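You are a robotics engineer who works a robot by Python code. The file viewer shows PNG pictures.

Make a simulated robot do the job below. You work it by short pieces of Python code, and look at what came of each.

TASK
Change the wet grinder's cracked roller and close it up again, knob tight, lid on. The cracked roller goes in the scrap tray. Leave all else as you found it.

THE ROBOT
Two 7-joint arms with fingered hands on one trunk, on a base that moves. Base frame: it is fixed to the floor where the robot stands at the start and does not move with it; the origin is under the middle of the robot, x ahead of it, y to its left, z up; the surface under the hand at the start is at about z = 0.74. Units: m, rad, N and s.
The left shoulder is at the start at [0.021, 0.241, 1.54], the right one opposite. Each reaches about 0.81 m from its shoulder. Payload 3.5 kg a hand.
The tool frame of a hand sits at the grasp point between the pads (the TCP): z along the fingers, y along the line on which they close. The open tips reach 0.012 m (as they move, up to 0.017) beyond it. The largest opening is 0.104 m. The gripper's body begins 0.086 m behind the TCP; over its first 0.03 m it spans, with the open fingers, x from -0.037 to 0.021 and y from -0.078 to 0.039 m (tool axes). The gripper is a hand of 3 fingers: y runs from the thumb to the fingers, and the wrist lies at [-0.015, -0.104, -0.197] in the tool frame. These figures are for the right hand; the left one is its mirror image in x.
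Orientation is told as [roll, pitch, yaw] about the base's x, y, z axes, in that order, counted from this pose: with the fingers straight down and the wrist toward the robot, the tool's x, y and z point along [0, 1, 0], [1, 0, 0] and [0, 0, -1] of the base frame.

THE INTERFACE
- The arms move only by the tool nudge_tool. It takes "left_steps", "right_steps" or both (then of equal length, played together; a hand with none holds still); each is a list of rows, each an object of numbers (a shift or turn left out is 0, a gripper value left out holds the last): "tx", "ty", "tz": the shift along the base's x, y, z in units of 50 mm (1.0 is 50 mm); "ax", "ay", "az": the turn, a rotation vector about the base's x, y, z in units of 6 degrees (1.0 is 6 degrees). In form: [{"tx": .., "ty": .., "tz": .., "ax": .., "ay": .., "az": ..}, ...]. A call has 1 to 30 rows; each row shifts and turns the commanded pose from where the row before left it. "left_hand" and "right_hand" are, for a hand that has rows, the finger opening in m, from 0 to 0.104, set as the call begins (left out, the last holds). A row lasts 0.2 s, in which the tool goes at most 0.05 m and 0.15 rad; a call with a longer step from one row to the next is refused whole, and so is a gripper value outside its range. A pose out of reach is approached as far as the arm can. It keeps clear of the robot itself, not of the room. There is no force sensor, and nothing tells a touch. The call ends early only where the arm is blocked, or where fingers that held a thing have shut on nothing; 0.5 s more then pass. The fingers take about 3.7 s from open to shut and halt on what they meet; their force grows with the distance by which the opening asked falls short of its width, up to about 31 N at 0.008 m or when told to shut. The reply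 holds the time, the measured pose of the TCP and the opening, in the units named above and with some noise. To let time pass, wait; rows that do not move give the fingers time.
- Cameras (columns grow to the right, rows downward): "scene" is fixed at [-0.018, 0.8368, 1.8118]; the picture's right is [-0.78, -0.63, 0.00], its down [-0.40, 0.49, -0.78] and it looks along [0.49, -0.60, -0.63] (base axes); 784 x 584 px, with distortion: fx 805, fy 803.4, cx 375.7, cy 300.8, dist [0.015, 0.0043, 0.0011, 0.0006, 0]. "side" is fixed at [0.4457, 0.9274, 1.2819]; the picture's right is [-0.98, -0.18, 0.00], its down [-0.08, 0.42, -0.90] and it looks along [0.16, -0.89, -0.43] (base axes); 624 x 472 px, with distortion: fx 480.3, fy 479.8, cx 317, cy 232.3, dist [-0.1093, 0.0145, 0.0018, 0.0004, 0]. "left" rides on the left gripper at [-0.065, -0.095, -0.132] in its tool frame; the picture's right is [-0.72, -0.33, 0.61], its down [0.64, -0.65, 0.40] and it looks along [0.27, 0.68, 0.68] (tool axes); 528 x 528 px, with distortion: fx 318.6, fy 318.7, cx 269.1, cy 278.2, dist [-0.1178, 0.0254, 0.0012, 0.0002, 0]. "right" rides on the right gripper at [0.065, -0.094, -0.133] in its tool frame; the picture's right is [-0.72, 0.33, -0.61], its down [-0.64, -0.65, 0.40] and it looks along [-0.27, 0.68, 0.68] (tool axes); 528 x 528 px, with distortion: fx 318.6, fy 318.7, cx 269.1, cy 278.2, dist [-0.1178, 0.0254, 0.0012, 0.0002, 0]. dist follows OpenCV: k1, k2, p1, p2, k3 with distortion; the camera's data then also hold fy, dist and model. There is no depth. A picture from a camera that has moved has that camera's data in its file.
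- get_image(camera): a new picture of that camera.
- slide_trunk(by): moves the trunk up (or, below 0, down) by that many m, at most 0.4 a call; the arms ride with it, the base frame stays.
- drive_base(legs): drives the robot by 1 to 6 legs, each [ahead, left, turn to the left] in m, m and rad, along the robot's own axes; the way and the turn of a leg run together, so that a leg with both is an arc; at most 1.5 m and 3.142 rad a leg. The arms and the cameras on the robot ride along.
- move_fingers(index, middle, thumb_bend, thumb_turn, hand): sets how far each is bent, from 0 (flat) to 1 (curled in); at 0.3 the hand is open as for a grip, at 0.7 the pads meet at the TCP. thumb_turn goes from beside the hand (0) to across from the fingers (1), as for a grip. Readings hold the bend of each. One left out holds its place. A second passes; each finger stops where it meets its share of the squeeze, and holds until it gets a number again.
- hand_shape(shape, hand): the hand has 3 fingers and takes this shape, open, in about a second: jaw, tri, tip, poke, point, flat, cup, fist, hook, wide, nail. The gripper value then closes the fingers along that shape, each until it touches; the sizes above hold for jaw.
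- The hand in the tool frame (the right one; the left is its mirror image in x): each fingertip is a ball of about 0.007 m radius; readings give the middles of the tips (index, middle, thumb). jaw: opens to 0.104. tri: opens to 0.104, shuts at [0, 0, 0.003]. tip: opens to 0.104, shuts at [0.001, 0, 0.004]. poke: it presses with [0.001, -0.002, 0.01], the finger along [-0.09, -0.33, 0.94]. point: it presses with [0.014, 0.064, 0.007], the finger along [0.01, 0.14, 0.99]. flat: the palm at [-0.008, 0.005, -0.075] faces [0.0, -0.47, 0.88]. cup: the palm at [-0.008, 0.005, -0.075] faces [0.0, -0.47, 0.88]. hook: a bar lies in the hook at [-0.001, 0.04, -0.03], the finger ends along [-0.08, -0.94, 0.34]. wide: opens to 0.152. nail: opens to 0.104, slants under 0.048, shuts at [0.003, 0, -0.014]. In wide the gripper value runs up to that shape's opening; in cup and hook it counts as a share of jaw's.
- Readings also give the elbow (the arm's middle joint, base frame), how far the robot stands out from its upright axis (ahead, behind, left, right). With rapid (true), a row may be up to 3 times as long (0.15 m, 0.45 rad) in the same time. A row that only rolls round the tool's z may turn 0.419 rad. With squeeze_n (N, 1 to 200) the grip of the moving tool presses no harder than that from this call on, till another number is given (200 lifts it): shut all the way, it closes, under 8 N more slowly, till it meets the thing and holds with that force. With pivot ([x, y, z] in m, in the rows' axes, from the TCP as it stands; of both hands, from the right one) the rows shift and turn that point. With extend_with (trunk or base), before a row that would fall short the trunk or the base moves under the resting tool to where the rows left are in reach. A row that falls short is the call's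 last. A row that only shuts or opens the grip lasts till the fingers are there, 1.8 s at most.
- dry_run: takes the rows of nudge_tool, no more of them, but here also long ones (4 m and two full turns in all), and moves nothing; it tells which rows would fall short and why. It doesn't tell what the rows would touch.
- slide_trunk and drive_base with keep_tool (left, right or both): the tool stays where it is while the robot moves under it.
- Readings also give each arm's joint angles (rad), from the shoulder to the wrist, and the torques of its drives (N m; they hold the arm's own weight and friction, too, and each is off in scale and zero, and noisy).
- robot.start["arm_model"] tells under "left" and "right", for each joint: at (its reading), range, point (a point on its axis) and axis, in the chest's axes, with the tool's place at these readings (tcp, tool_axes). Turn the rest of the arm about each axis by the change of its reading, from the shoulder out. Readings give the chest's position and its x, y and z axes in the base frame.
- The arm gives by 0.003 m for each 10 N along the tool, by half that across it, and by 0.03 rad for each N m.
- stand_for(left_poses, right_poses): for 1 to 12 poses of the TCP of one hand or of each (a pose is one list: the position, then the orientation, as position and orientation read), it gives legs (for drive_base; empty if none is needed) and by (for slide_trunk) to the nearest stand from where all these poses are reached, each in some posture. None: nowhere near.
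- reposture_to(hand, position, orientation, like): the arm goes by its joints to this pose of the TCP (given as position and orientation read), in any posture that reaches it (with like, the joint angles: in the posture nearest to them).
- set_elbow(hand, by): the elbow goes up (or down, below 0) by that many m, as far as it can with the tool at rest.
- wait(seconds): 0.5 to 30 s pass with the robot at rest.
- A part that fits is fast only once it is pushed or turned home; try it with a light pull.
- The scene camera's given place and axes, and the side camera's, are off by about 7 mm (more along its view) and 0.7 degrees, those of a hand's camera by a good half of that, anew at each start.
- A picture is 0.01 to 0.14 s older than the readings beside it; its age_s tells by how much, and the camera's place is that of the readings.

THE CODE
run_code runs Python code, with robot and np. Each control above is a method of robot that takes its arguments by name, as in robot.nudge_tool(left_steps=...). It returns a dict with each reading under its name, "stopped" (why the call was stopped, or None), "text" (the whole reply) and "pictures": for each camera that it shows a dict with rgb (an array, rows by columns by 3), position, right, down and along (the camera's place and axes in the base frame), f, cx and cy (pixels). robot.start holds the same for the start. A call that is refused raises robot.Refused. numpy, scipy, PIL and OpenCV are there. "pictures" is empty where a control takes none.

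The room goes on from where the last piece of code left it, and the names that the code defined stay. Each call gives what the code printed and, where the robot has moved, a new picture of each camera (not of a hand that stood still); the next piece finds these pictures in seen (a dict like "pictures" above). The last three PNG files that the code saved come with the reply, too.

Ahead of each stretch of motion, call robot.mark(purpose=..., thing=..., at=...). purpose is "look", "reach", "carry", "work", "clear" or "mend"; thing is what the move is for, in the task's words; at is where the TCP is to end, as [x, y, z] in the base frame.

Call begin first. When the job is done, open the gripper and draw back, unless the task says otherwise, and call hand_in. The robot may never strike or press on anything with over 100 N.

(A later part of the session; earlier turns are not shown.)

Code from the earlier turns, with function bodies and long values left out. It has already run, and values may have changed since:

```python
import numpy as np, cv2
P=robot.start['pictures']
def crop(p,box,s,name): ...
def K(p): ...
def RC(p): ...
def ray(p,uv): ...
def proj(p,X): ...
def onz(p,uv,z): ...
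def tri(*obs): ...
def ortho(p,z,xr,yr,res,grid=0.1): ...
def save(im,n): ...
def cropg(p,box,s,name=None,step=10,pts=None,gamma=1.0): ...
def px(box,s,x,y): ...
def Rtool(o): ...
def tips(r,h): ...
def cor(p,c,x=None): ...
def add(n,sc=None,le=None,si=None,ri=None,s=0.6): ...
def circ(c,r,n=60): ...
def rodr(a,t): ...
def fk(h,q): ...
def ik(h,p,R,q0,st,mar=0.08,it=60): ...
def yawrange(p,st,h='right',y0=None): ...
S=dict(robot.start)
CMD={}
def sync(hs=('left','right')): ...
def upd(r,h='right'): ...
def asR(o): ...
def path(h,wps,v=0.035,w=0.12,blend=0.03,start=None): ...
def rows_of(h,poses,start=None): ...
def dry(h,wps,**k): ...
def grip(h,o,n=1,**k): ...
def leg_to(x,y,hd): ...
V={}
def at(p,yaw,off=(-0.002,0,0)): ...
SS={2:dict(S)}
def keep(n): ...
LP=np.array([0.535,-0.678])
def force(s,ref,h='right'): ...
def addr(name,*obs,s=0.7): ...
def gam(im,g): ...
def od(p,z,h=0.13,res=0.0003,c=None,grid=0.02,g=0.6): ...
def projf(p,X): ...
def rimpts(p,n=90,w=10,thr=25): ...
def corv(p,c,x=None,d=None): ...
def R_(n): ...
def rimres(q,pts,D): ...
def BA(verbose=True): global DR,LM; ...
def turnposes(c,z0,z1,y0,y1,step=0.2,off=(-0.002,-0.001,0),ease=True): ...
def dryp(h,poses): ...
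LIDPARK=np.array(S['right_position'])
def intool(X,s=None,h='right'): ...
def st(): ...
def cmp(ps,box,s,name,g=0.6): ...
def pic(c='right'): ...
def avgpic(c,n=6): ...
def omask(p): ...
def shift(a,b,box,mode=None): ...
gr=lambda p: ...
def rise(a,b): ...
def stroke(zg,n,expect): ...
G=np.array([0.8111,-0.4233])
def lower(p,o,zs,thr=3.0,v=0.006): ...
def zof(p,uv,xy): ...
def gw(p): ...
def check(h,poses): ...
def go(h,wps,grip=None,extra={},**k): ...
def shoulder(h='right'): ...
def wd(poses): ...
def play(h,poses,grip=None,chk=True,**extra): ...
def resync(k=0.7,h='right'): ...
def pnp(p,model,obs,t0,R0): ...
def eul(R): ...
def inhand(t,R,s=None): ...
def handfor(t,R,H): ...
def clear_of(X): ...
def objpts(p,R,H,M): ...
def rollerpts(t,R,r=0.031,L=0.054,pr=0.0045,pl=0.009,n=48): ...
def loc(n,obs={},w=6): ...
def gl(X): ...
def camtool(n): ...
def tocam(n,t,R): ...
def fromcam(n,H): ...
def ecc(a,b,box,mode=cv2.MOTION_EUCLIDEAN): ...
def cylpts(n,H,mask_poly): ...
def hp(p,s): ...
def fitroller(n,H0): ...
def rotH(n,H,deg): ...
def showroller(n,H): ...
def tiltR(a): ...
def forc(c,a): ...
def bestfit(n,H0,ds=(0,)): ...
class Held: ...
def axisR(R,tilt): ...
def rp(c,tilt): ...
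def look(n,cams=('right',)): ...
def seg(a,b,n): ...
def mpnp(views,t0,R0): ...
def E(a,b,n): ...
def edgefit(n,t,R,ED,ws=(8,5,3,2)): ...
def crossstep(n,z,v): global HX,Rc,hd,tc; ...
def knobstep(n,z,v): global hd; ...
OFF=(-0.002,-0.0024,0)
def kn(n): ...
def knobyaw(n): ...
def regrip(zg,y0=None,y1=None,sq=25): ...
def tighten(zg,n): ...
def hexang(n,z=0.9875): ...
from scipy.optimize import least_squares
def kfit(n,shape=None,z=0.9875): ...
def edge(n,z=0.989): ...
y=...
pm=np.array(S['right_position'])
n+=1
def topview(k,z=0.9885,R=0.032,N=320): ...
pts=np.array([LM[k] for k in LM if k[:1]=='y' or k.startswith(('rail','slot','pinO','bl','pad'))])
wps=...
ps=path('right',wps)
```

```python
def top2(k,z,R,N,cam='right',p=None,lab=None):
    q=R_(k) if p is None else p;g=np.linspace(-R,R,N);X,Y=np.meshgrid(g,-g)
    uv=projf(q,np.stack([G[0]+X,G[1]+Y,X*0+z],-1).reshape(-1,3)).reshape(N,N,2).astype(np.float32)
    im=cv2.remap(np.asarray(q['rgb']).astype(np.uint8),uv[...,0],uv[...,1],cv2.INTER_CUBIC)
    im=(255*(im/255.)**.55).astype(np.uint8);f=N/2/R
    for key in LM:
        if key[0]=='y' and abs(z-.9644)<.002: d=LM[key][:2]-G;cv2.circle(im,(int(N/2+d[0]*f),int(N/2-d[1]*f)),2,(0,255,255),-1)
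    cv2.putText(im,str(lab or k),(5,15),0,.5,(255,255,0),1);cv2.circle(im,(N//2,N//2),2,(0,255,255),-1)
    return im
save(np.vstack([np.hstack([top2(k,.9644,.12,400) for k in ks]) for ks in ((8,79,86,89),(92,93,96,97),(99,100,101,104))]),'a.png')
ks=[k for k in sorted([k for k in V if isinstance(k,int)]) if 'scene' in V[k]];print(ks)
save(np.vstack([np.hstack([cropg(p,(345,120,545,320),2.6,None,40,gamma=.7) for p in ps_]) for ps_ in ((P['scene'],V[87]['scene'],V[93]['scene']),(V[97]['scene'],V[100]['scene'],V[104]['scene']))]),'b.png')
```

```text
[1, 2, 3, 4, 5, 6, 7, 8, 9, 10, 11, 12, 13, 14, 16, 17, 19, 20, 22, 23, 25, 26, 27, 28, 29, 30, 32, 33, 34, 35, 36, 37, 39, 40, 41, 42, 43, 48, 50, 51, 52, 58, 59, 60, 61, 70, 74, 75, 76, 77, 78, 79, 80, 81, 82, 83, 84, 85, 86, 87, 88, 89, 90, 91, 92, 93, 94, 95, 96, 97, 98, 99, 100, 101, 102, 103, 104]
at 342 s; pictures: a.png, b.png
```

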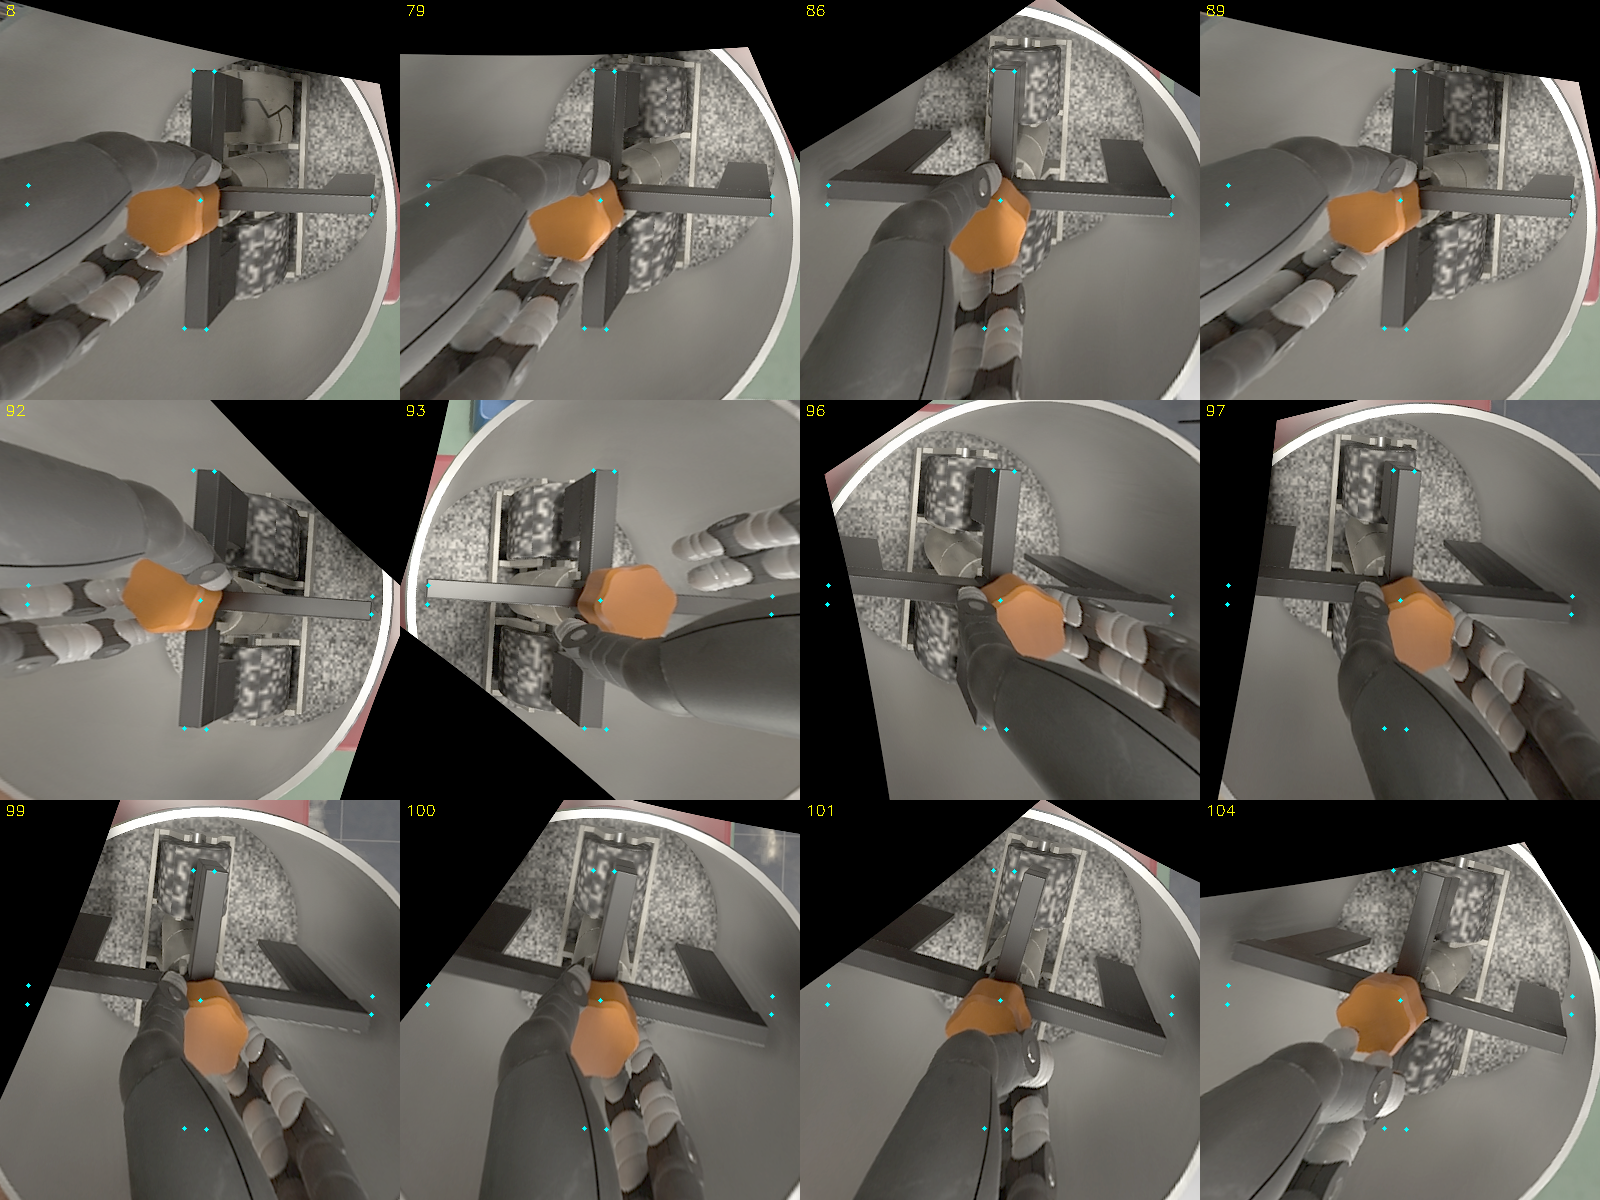

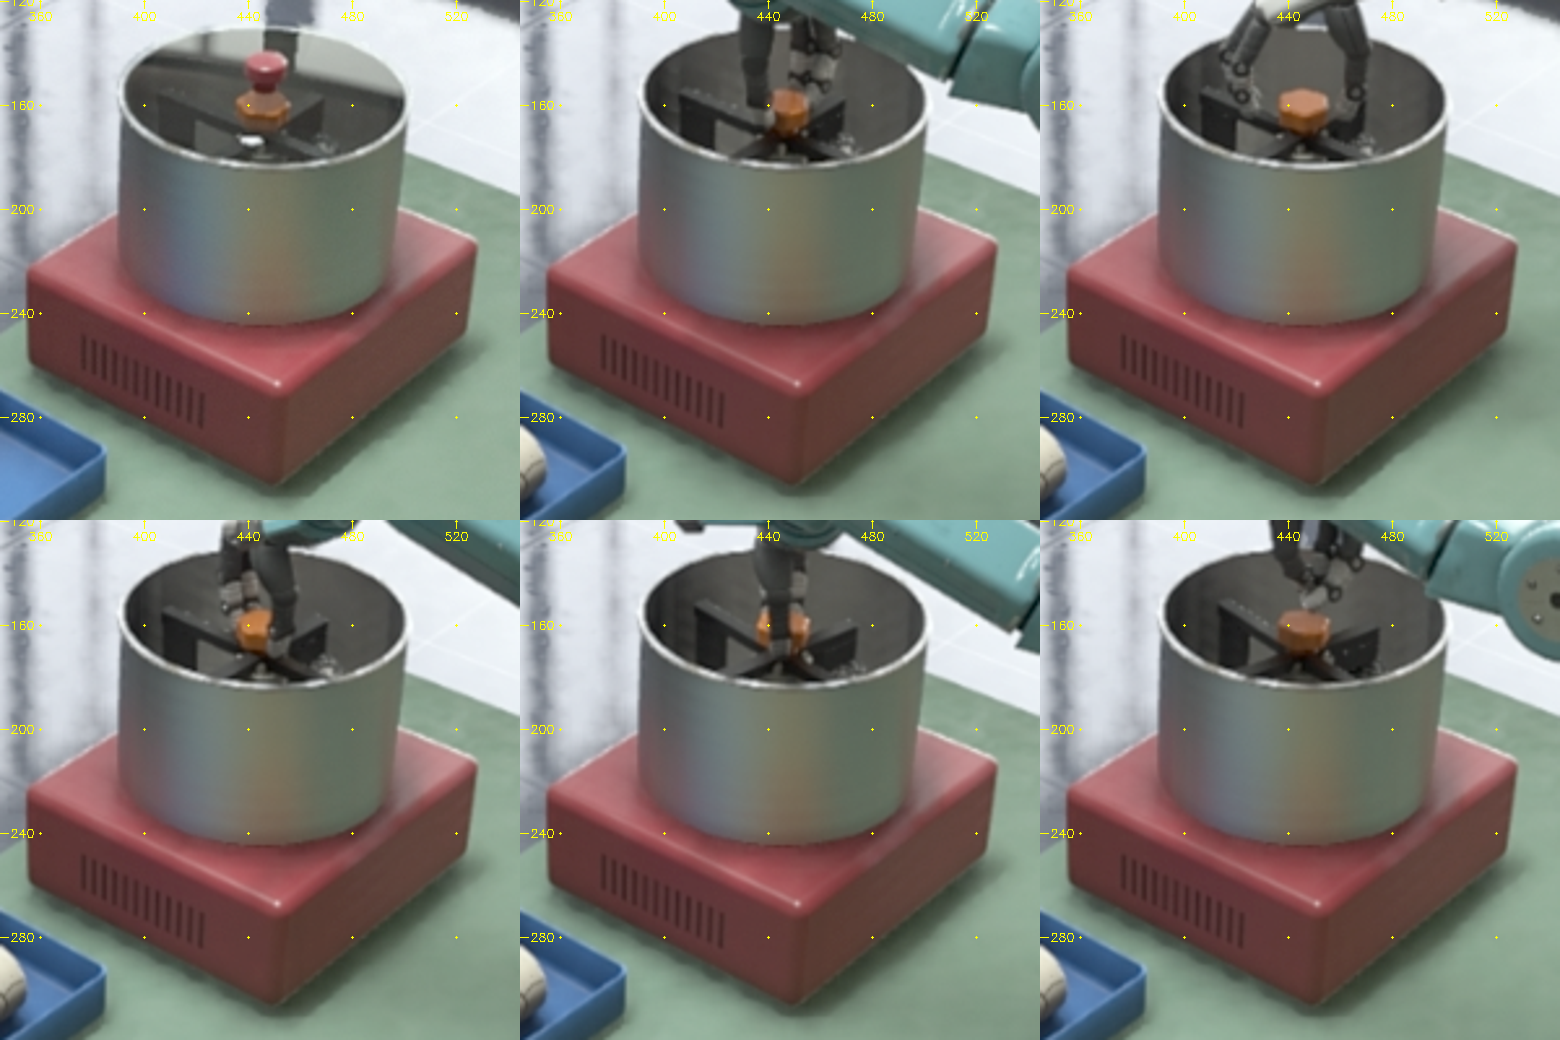

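```python
def floorimg(k,z,R=0.11,N=600,rot=0):
    q=R_(k);g=np.linspace(-R,R,N);X,Y=np.meshgrid(g,-g);c,s=np.cos(rot),np.sin(rot)
    uv=projf(q,np.stack([G[0]+c*X-s*Y,G[1]+s*X+c*Y,X*0+z],-1).reshape(-1,3)).reshape(N,N,2).astype(np.float32)
    return cv2.remap(np.asarray(q['rgb']).astype(np.float32).mean(2),uv[...,0],uv[...,1],cv2.INTER_LINEAR),X,Y
def hp(a): return cv2.GaussianBlur(a,(0,0),1.5)-cv2.GaussianBlur(a,(0,0),10)
best=[]
for z in np.arange(0.858,0.876,0.002):
    A,X,Y=floorimg(88,z,N=400);m=(X>0.07)&(np.hypot(X,Y)<0.104)&(Y>0.03)&(Y<0.065);A=hp(A)
    for r in np.arange(-16,3,0.5):
        B=hp(floorimg(103,z,N=400,rot=np.radians(r))[0]);best.append((np.corrcoef(A[m],B[m])[0,1],z,r))
print(sorted(best)[-6:])
cmp([R_(88),R_(103)],(0,200,380,528),2.2,'a.png',0.6)
```

```text
[(np.float64(0.7693816496876973), np.float64(0.862), np.float64(1.0)), (np.float64(0.7711398761479125), np.float64(0.866), np.float64(1.0)), (np.float64(0.7711852725023911), np.float64(0.864), np.float64(1.0)), (np.float64(0.7760410235547612), np.float64(0.872), np.float64(0.5)), (np.float64(0.7866455862728639), np.float64(0.874), np.float64(0.5)), (np.float64(0.7961353888121834), np.float64(0.876), np.float64(0.5))]
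at 342 s; pictures: a.png
```

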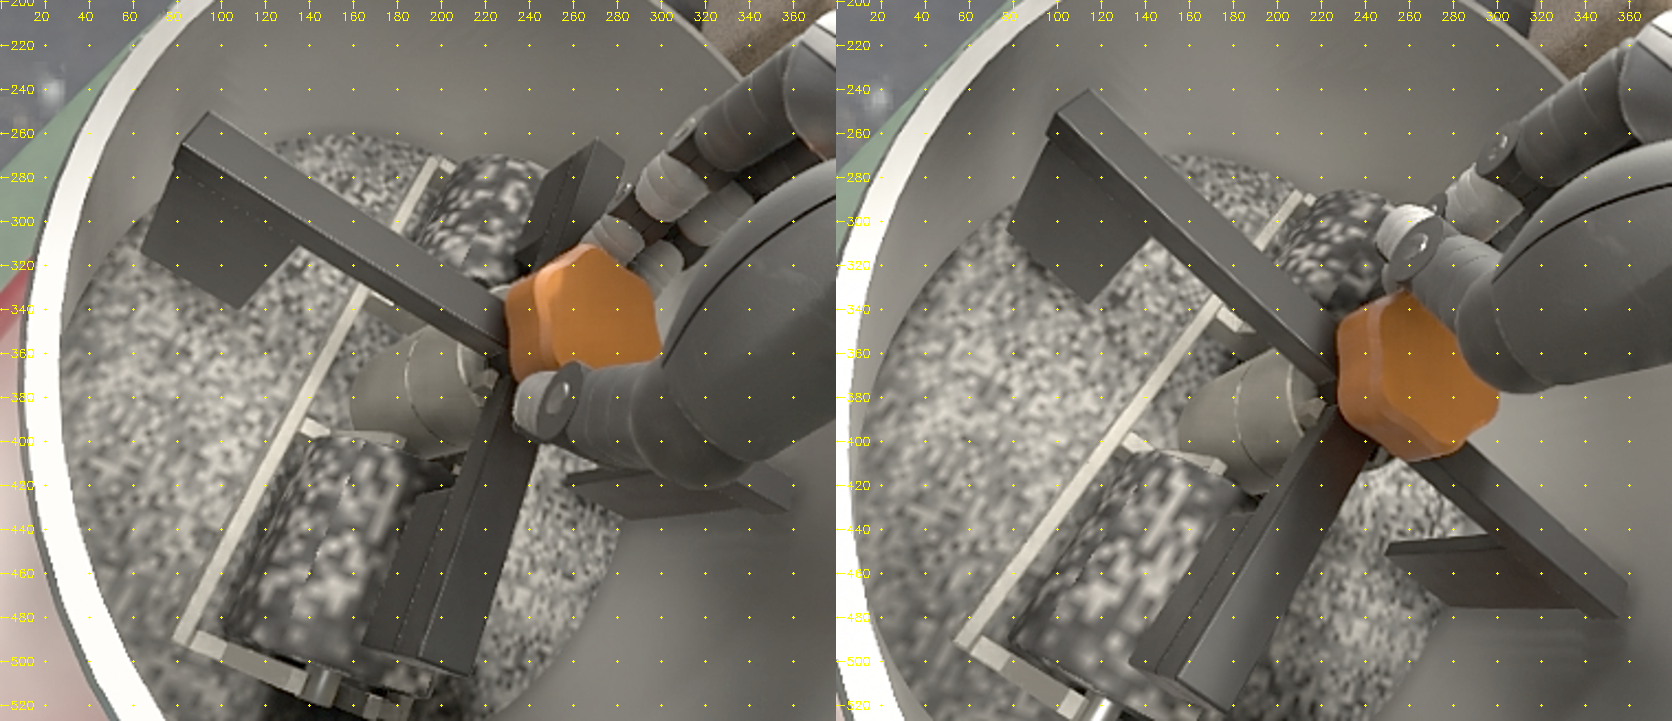

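```python
def rotG(p,a):
    p=np.array(p,float).copy();c,s=np.cos(a),np.sin(a);d=p[...,:2]-G;p[...,0]=G[0]+c*d[...,0]-s*d[...,1];p[...,1]=G[1]+s*d[...,0]+c*d[...,1];return p
q=R_(104)
for key,uv in {'yF1':(91.3,265.5),'yF2':(104.5,254),'yL1':(157.5,514),'yL2':(137,500),'yN1':(329.5,479),'yN2':(335,465),'railFL':(49,482.5),'railFR':(199,291)}.items():
    r=least_squares(lambda x:projf(q,rotG(LM[key],x[0])+[0,0,x[1]])[0]-uv,[-.2,0],x_scale=[.01,.001]);print(key,'turn %.1f deg  dz %.4f'%(np.degrees(r.x[0]),r.x[1]))
a=np.radians(-10)
pts=np.array([rotG(LM[k],a) for k in LM if k.startswith(('rail','slot','pinO'))])
save(np.hstack([cropg(R_(100),(30,320,210,500),4.5,None,20,pts=pts,gamma=0.6),cropg(R_(84),(30,330,210,510),4.5,None,20,pts=rotG(pts,-a),gamma=0.6)]),'a.png')
cropg(R_(101),(20,330,220,528),4.5,'b.png',20,pts=pts,gamma=0.6)
```

```text
yF1 turn -15.1 deg  dz -0.0060
yF2 turn -14.4 deg  dz -0.0028
yL1 turn -9.0 deg  dz -0.0161
yL2 turn -11.5 deg  dz -0.0087
yN1 turn -14.9 deg  dz 0.0003
yN2 turn -15.6 deg  dz 0.0019
railFL turn -12.6 deg  dz 0.0069
railFR turn -11.0 deg  dz 0.0009
at 342 s; pictures: a.png, b.png
```

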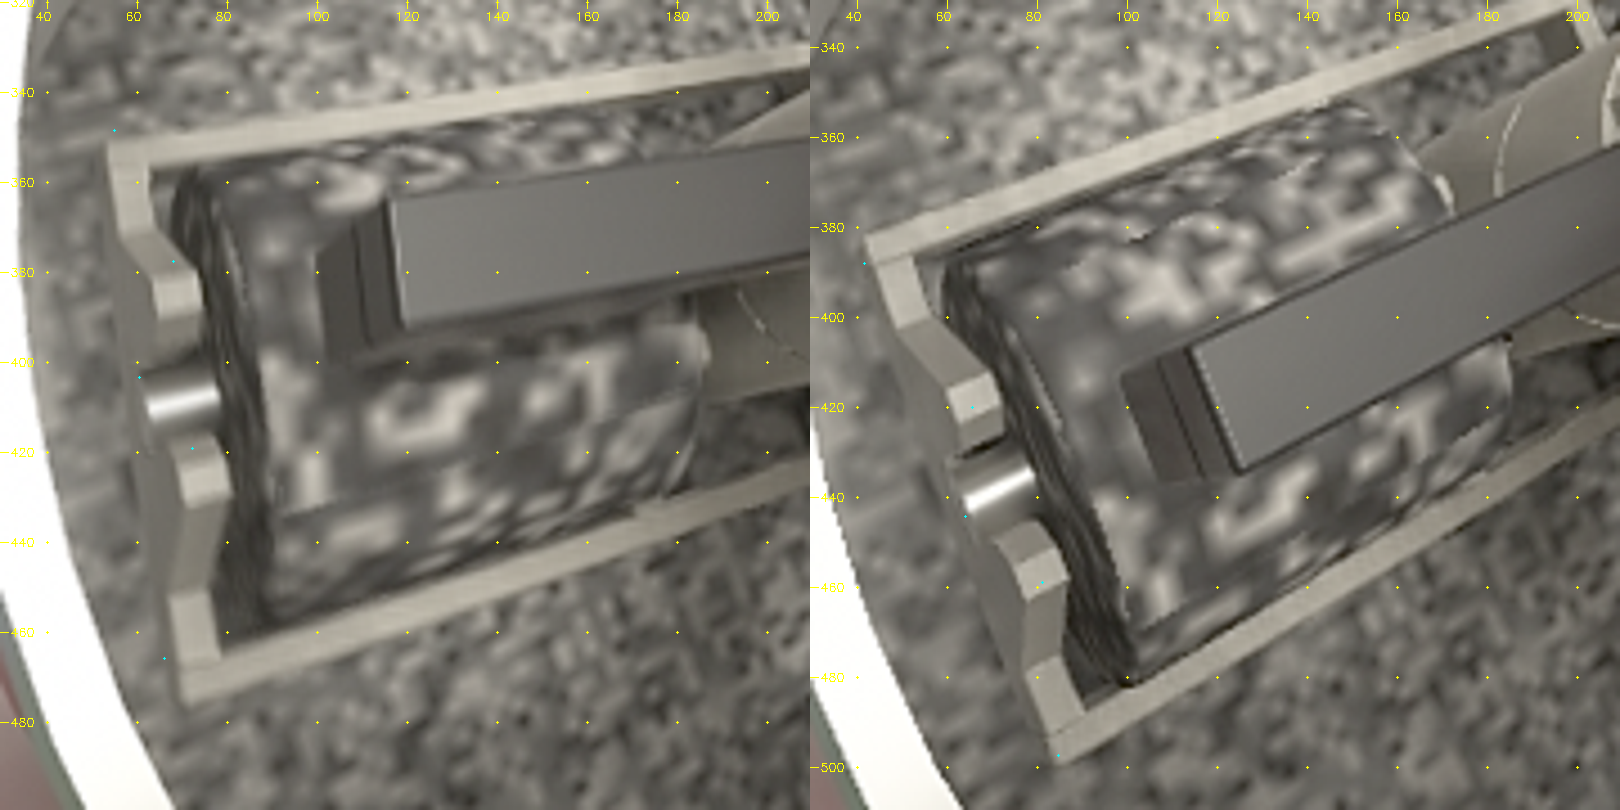

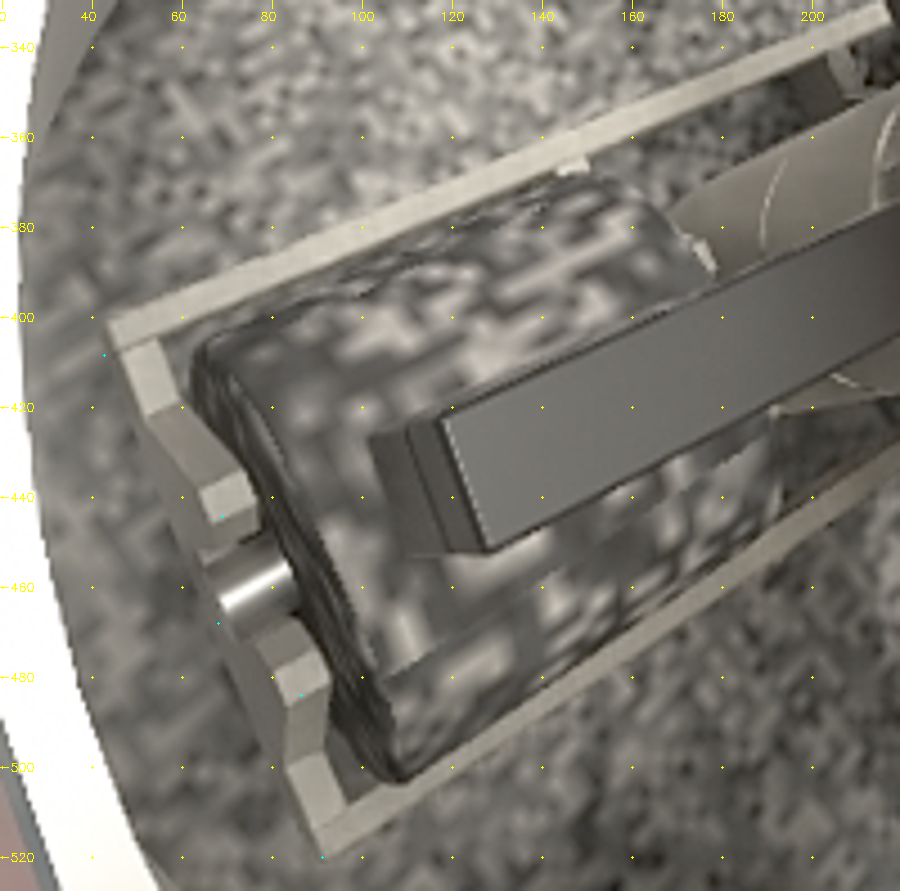

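```python
robot.mark(purpose='clear',thing='orange knob',at=[0.808,-0.441,1.04])
go('right',[([0.808,-0.441,1.04],-1.68)],grip=0.06,v=0.008)
```

```text
t 343.6 stopped: None | right [0.8076, -0.4422, 1.0419] [-0.002, 0.002, -1.682] open 0.0587 elbow [0.5421, -0.3512, 1.1444] chest [0.2076, -0.2045, 1.3809]
{"right joints allow a turn about the tool's z of": [1.745, -5.061]}
at 344 s; pictures: scene, right, side
```

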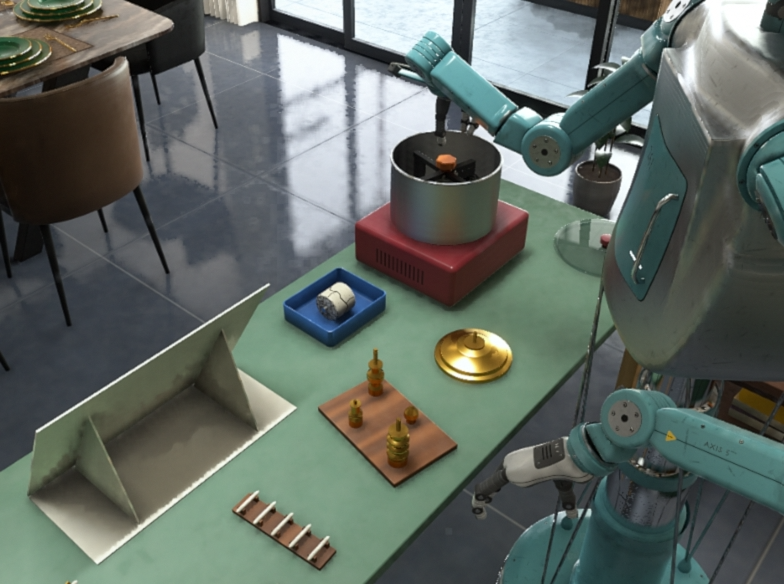

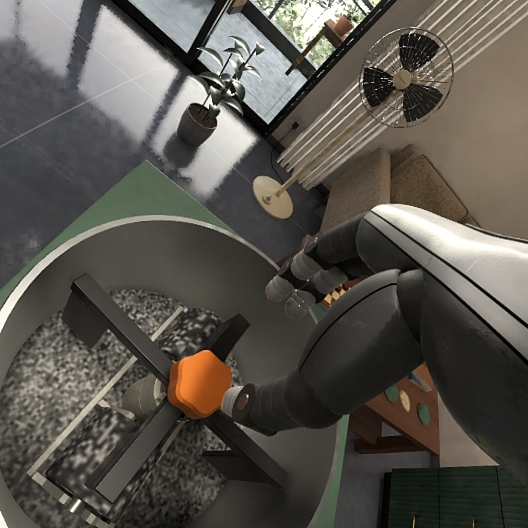

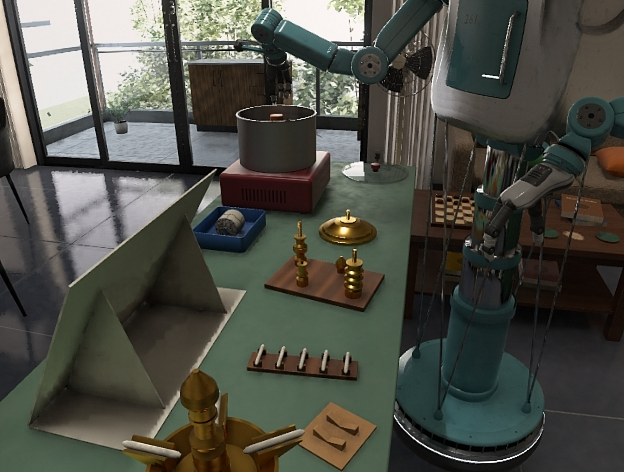

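```python
look(n,('right','scene','side'))
for k in (7,93,n):
    x,s=kfit(k,[.0193,.0013,.0001],z=0.989);print(k,'z %.5f'%x[0],'ang %.1f'%(np.degrees(x[1])%60),'lat %.4f'%x[2],round(s,2))
cmp([R_(7),R_(n)],(120,310,290,460),4.5,'a.png',0.55)
n+=1
```

```text
view 105 [-0.0018 -0.0005  0.0004  0.0002 -0.0001 -0.0001] rim 32 0.46 []
7 z 0.98955 ang 58.6 lat -0.0000 0.13
93 z 0.98969 ang 37.1 lat -0.0005 0.16
105 z 0.98949 ang 16.7 lat 0.0005 0.79
at 344 s; pictures: a.png
```

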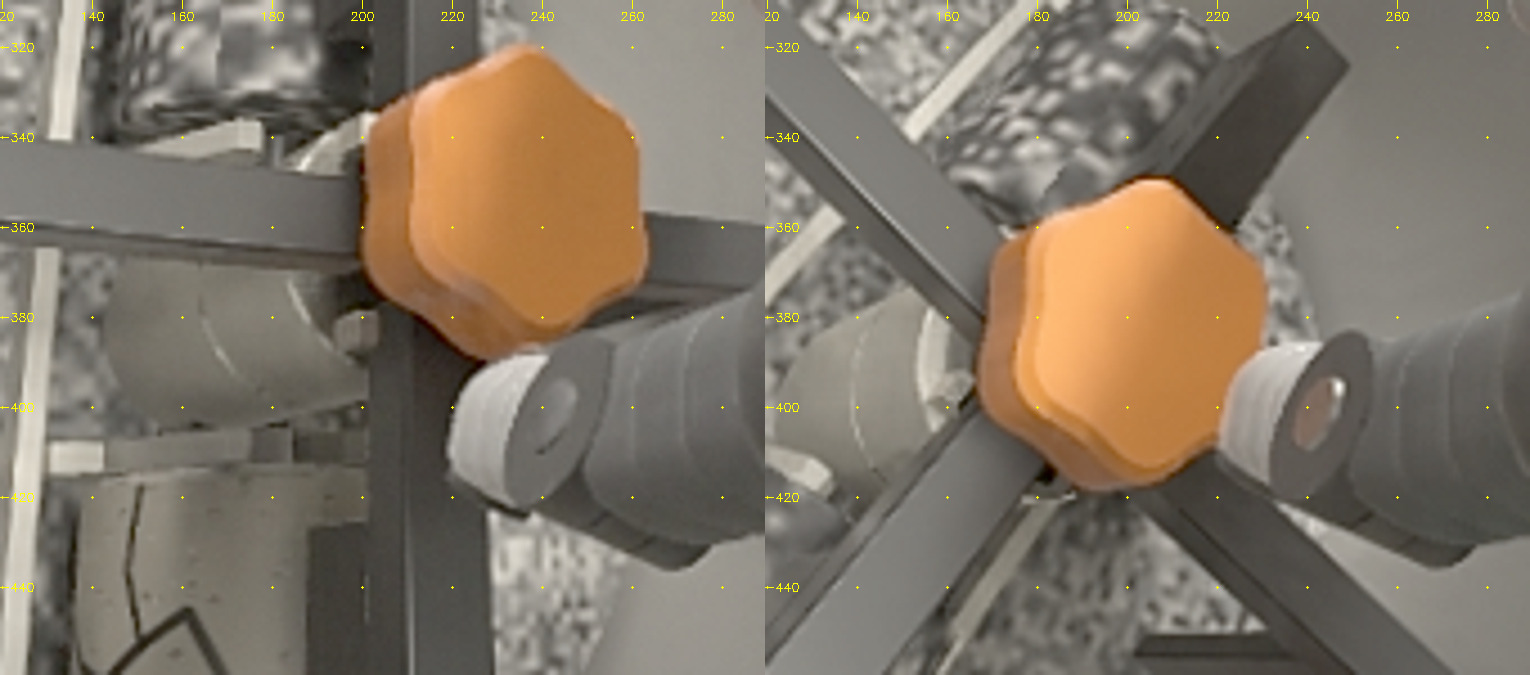

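```python
robot.mark(purpose='reach',thing='lid',at=[float(LIDPARK[0]),float(LIDPARK[1]),0.769])
wps=[([0.66,-0.575,1.045],-0.75),([LP[0]+0.02,LP[1]+0.015,0.92],-0.08),([LIDPARK[0],LIDPARK[1],0.80],0.0)]
ps=path('right',wps);print(wd(ps).min())
play('right',ps)
V[n]={c:avgpic(c,4) for c in ('right','scene','side')};SS[n]=dict(S)
cmp([V[2]['right'],V[n]['right']],(170,240,350,430),4,'a.png',0.6)
n+=1
```

```text
0.287
t 347.7 stopped: None | right [0.5328, -0.6745, 0.8005] [0.004, -0.003, -0.003] open 0.0587 elbow [0.2409, -0.5829, 1.1785] chest [0.2073, -0.2045, 1.3821]
{"right joints allow a turn about the tool's z of": [0.0, -2.443]}
at 348 s; pictures: scene, right, side, a.png
```

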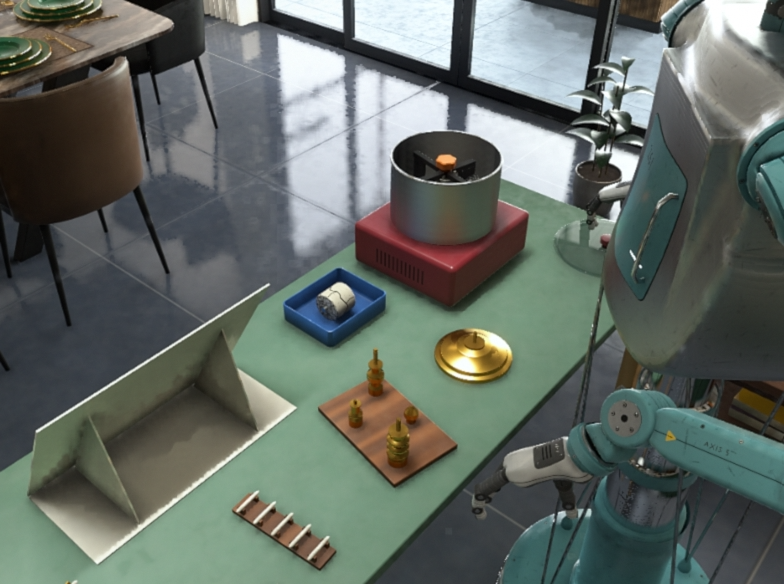

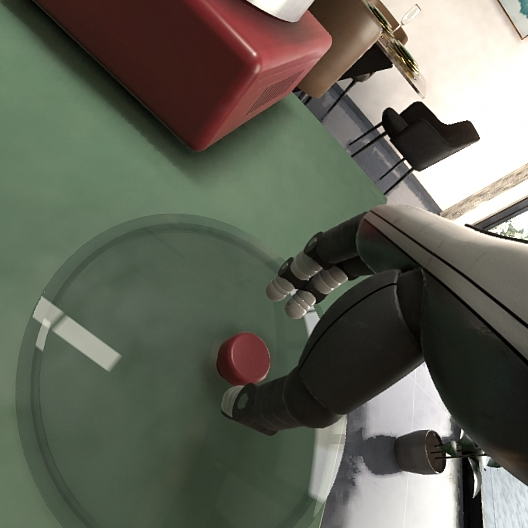

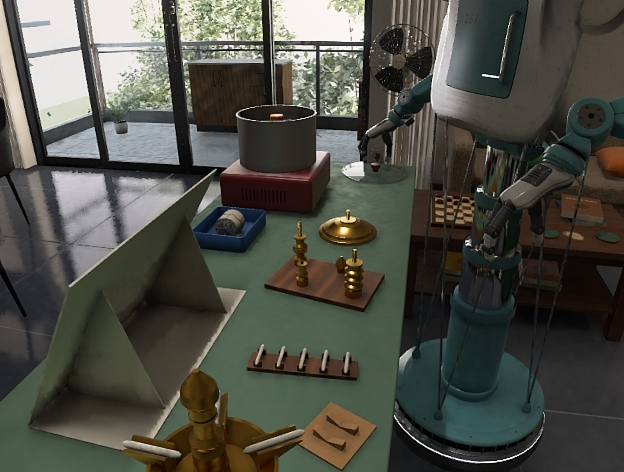

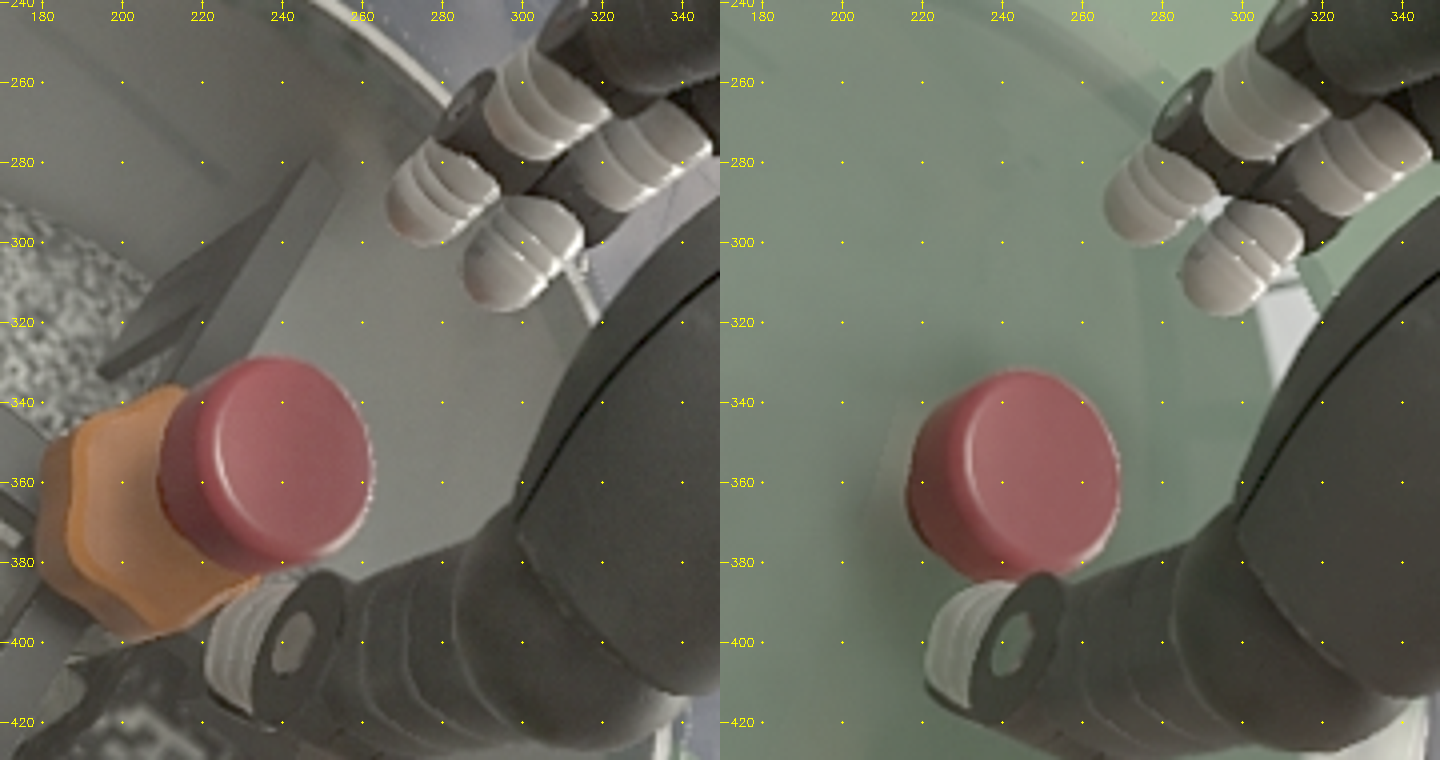

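```python
def rmask(p):
    a=np.asarray(p['rgb']).astype(float);return ((a[...,0]>1.35*a[...,1]+4)&(a[...,2]>0.8*a[...,1]))
for k,uv,z in ((2,(241.5,353),1.0252),(106,(248.3,356.5),0.7752)):
    q=corv(V[k]['right'],'right');w=onz(q,uv,z);print(k,w,np.array(w).ravel()-np.array(SS[k]['right_position']))
cmp([V[3]['right'],V[4]['right'],V[6]['right']],(200,270,340,410),3.8,'a.png',0.6)
print(SS[3]['right_fingertips'],SS[4]['right_fingertips'])
```

```text
2 [ 0.8109 -0.4228  1.0252] [-0.0025  0.0008 -0.0242]
106 [ 0.5317 -0.6786  0.7752] [-0.0011 -0.0041 -0.0253]
[[0.0061, 0.0176, 0.004], [-0.0121, 0.0173, 0.0025], [0.0002, -0.0219, 0.0027]] [[0.006, 0.0172, 0.004], [-0.0117, 0.016, 0.0042], [0.0002, -0.0219, 0.0027]]
at 348 s; pictures: a.png
```

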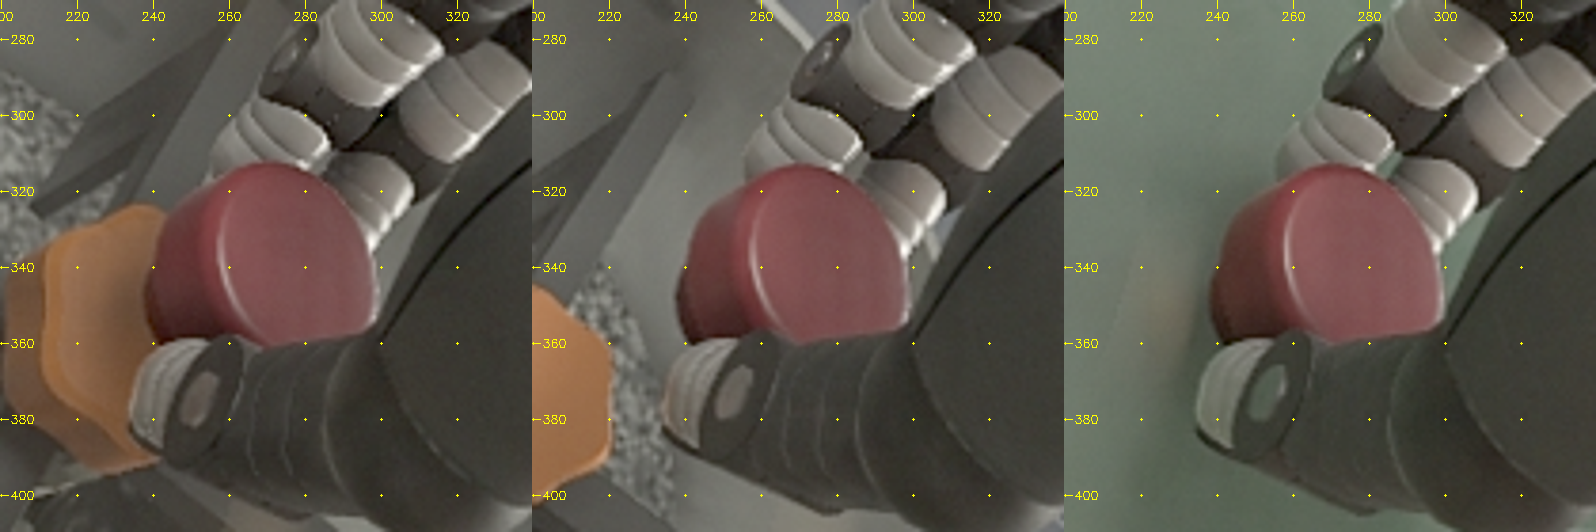

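```python
resync(0.7)
p=CMD['right'][0]+[0.0012,-0.0037,0];p[2]=0.7688
robot.mark(purpose='reach',thing='lid',at=[float(a) for a in p])
go('right',[(p,0.0)],v=0.014)
grip('right',0.0,squeeze_n=20)
V[n]={c:avgpic(c,3) for c in ('right',)};SS[n]=dict(S)
cmp([V[6]['right'],V[n]['right']],(0,170,400,528),2,'a.png',0.6);print(n,S['right_fingertips'],CMD['right'][0])
n+=1
```

```text
t 348.9 stopped: None | right [0.5335, -0.6796, 0.7684] [0.001, 0.006, -0.001] open 0.0587 elbow [0.2621, -0.5685, 1.1557] chest [0.2073, -0.2044, 1.3821]
{"right joints allow a turn about the tool's z of": [0.0, -1.047]}
t 350.9 stopped: None | right [0.5331, -0.6797, 0.7684] [-0.001, 0.006, -0.001] open 0.0232 elbow [0.2621, -0.5685, 1.1557] chest [0.2072, -0.2044, 1.3821]
107 [[0.0064, 0.0174, 0.0038], [-0.0108, 0.0149, 0.0037], [0.0008, -0.0233, 0.0025]] [ 0.5341 -0.6789  0.7688]
at 351 s; pictures: scene, right, side, a.png
```

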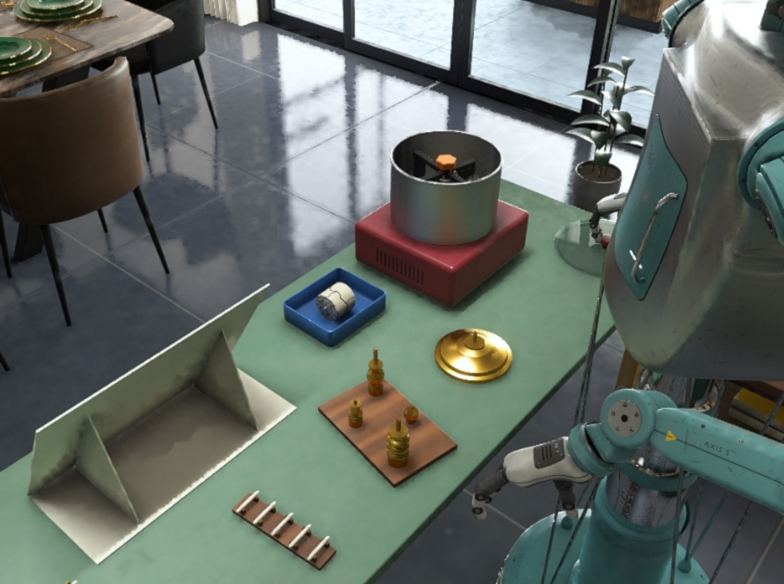

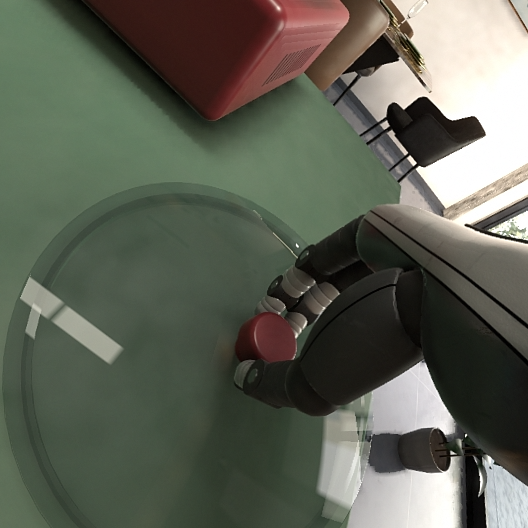

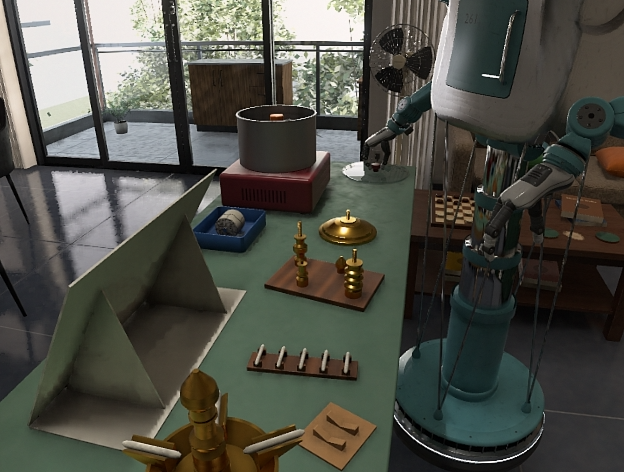

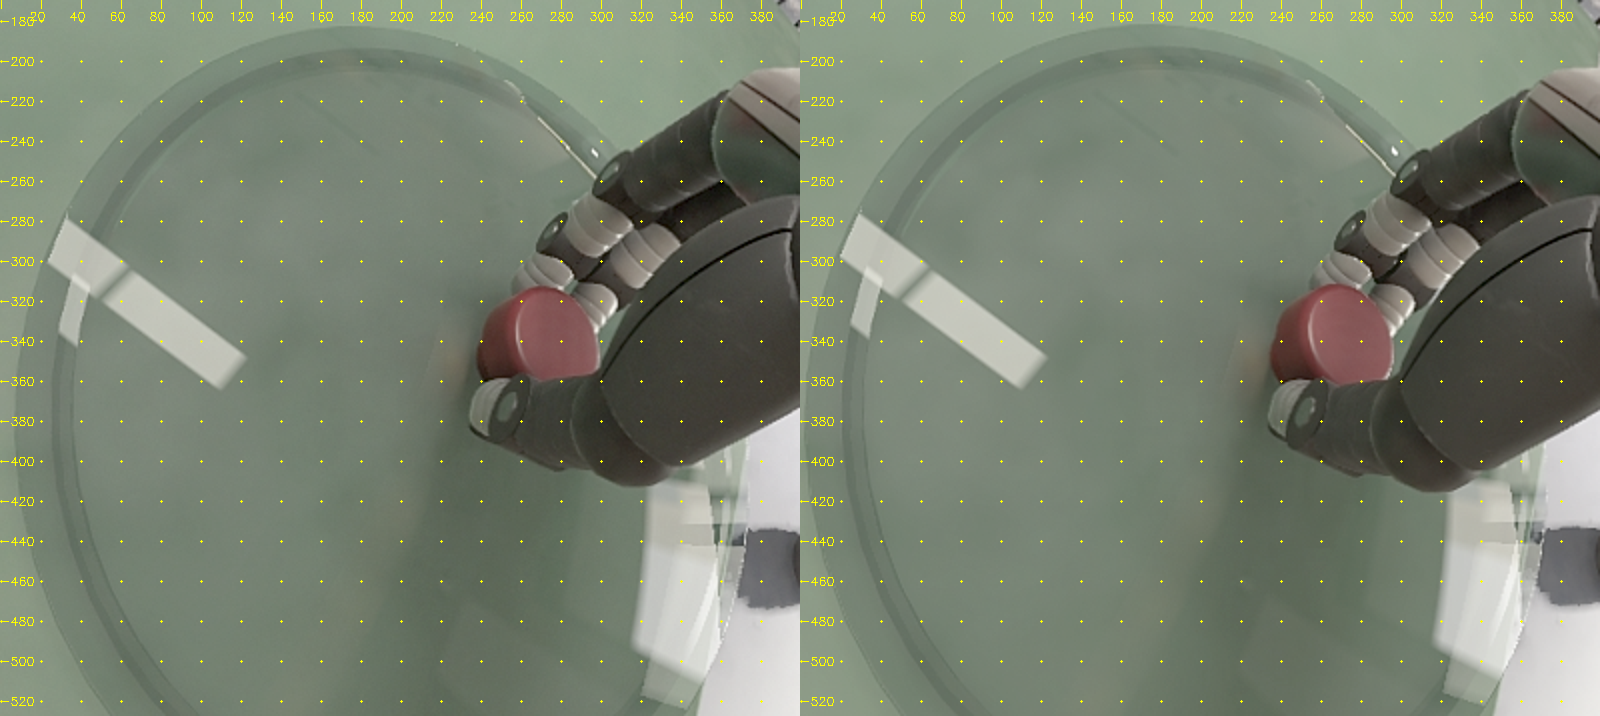

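```python
robot.mark(purpose='carry',thing='lid',at=[0.8136,-0.4245,1.019])
p=CMD['right'][0]
wps=[([p[0],p[1],0.93],0.0),([0.635,-0.59,1.065],0.0),([0.79,-0.445,1.068],0.0),([0.8136,-0.4245,1.048],0.0)]
ps=[(p+[0,0,0.006],asR(0.0))]+path('right',wps,v=0.03,start=(p+[0,0,0.006],asR(0.0)))
print(wd(ps).min(),[(round(float(np.linalg.norm(a[:2]-G)),3),round(float(a[2]),3)) for a,_ in ps])
play('right',ps)
V[n]={c:avgpic(c,4) for c in ('right','scene','side')};SS[n]=dict(S)
cmp([V[4]['right'],V[n]['right']],(0,170,400,528),2,'a.png',0.6)
cmp([V[4]['side'],V[n]['side']],(220,70,335,130),7,'b.png',0.8)
n+=1
```

```text
0.298 [(0.377, 0.775), (0.377, 0.79), (0.377, 0.819), (0.377, 0.849), (0.377, 0.879), (0.376, 0.908), (0.368, 0.935), (0.35, 0.957), (0.329, 0.978), (0.308, 0.999), (0.287, 1.02), (0.266, 1.041), (0.243, 1.058), (0.216, 1.065), (0.187, 1.066), (0.157, 1.066), (0.127, 1.067), (0.097, 1.067), (0.068, 1.067), (0.039, 1.065), (0.012, 1.056), (0.003, 1.048)]
t 355.7 stopped: None | right [0.8134, -0.4245, 1.0492] [-0.002, 0.005, -0.001] open 0.0212 elbow [0.4763, -0.575, 1.1673] chest [0.2074, -0.2044, 1.3817]
{"right joints allow a turn about the tool's z of": [1.047, -3.316]}
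at 356 s; pictures: scene, right, side, a.png, b.png
```

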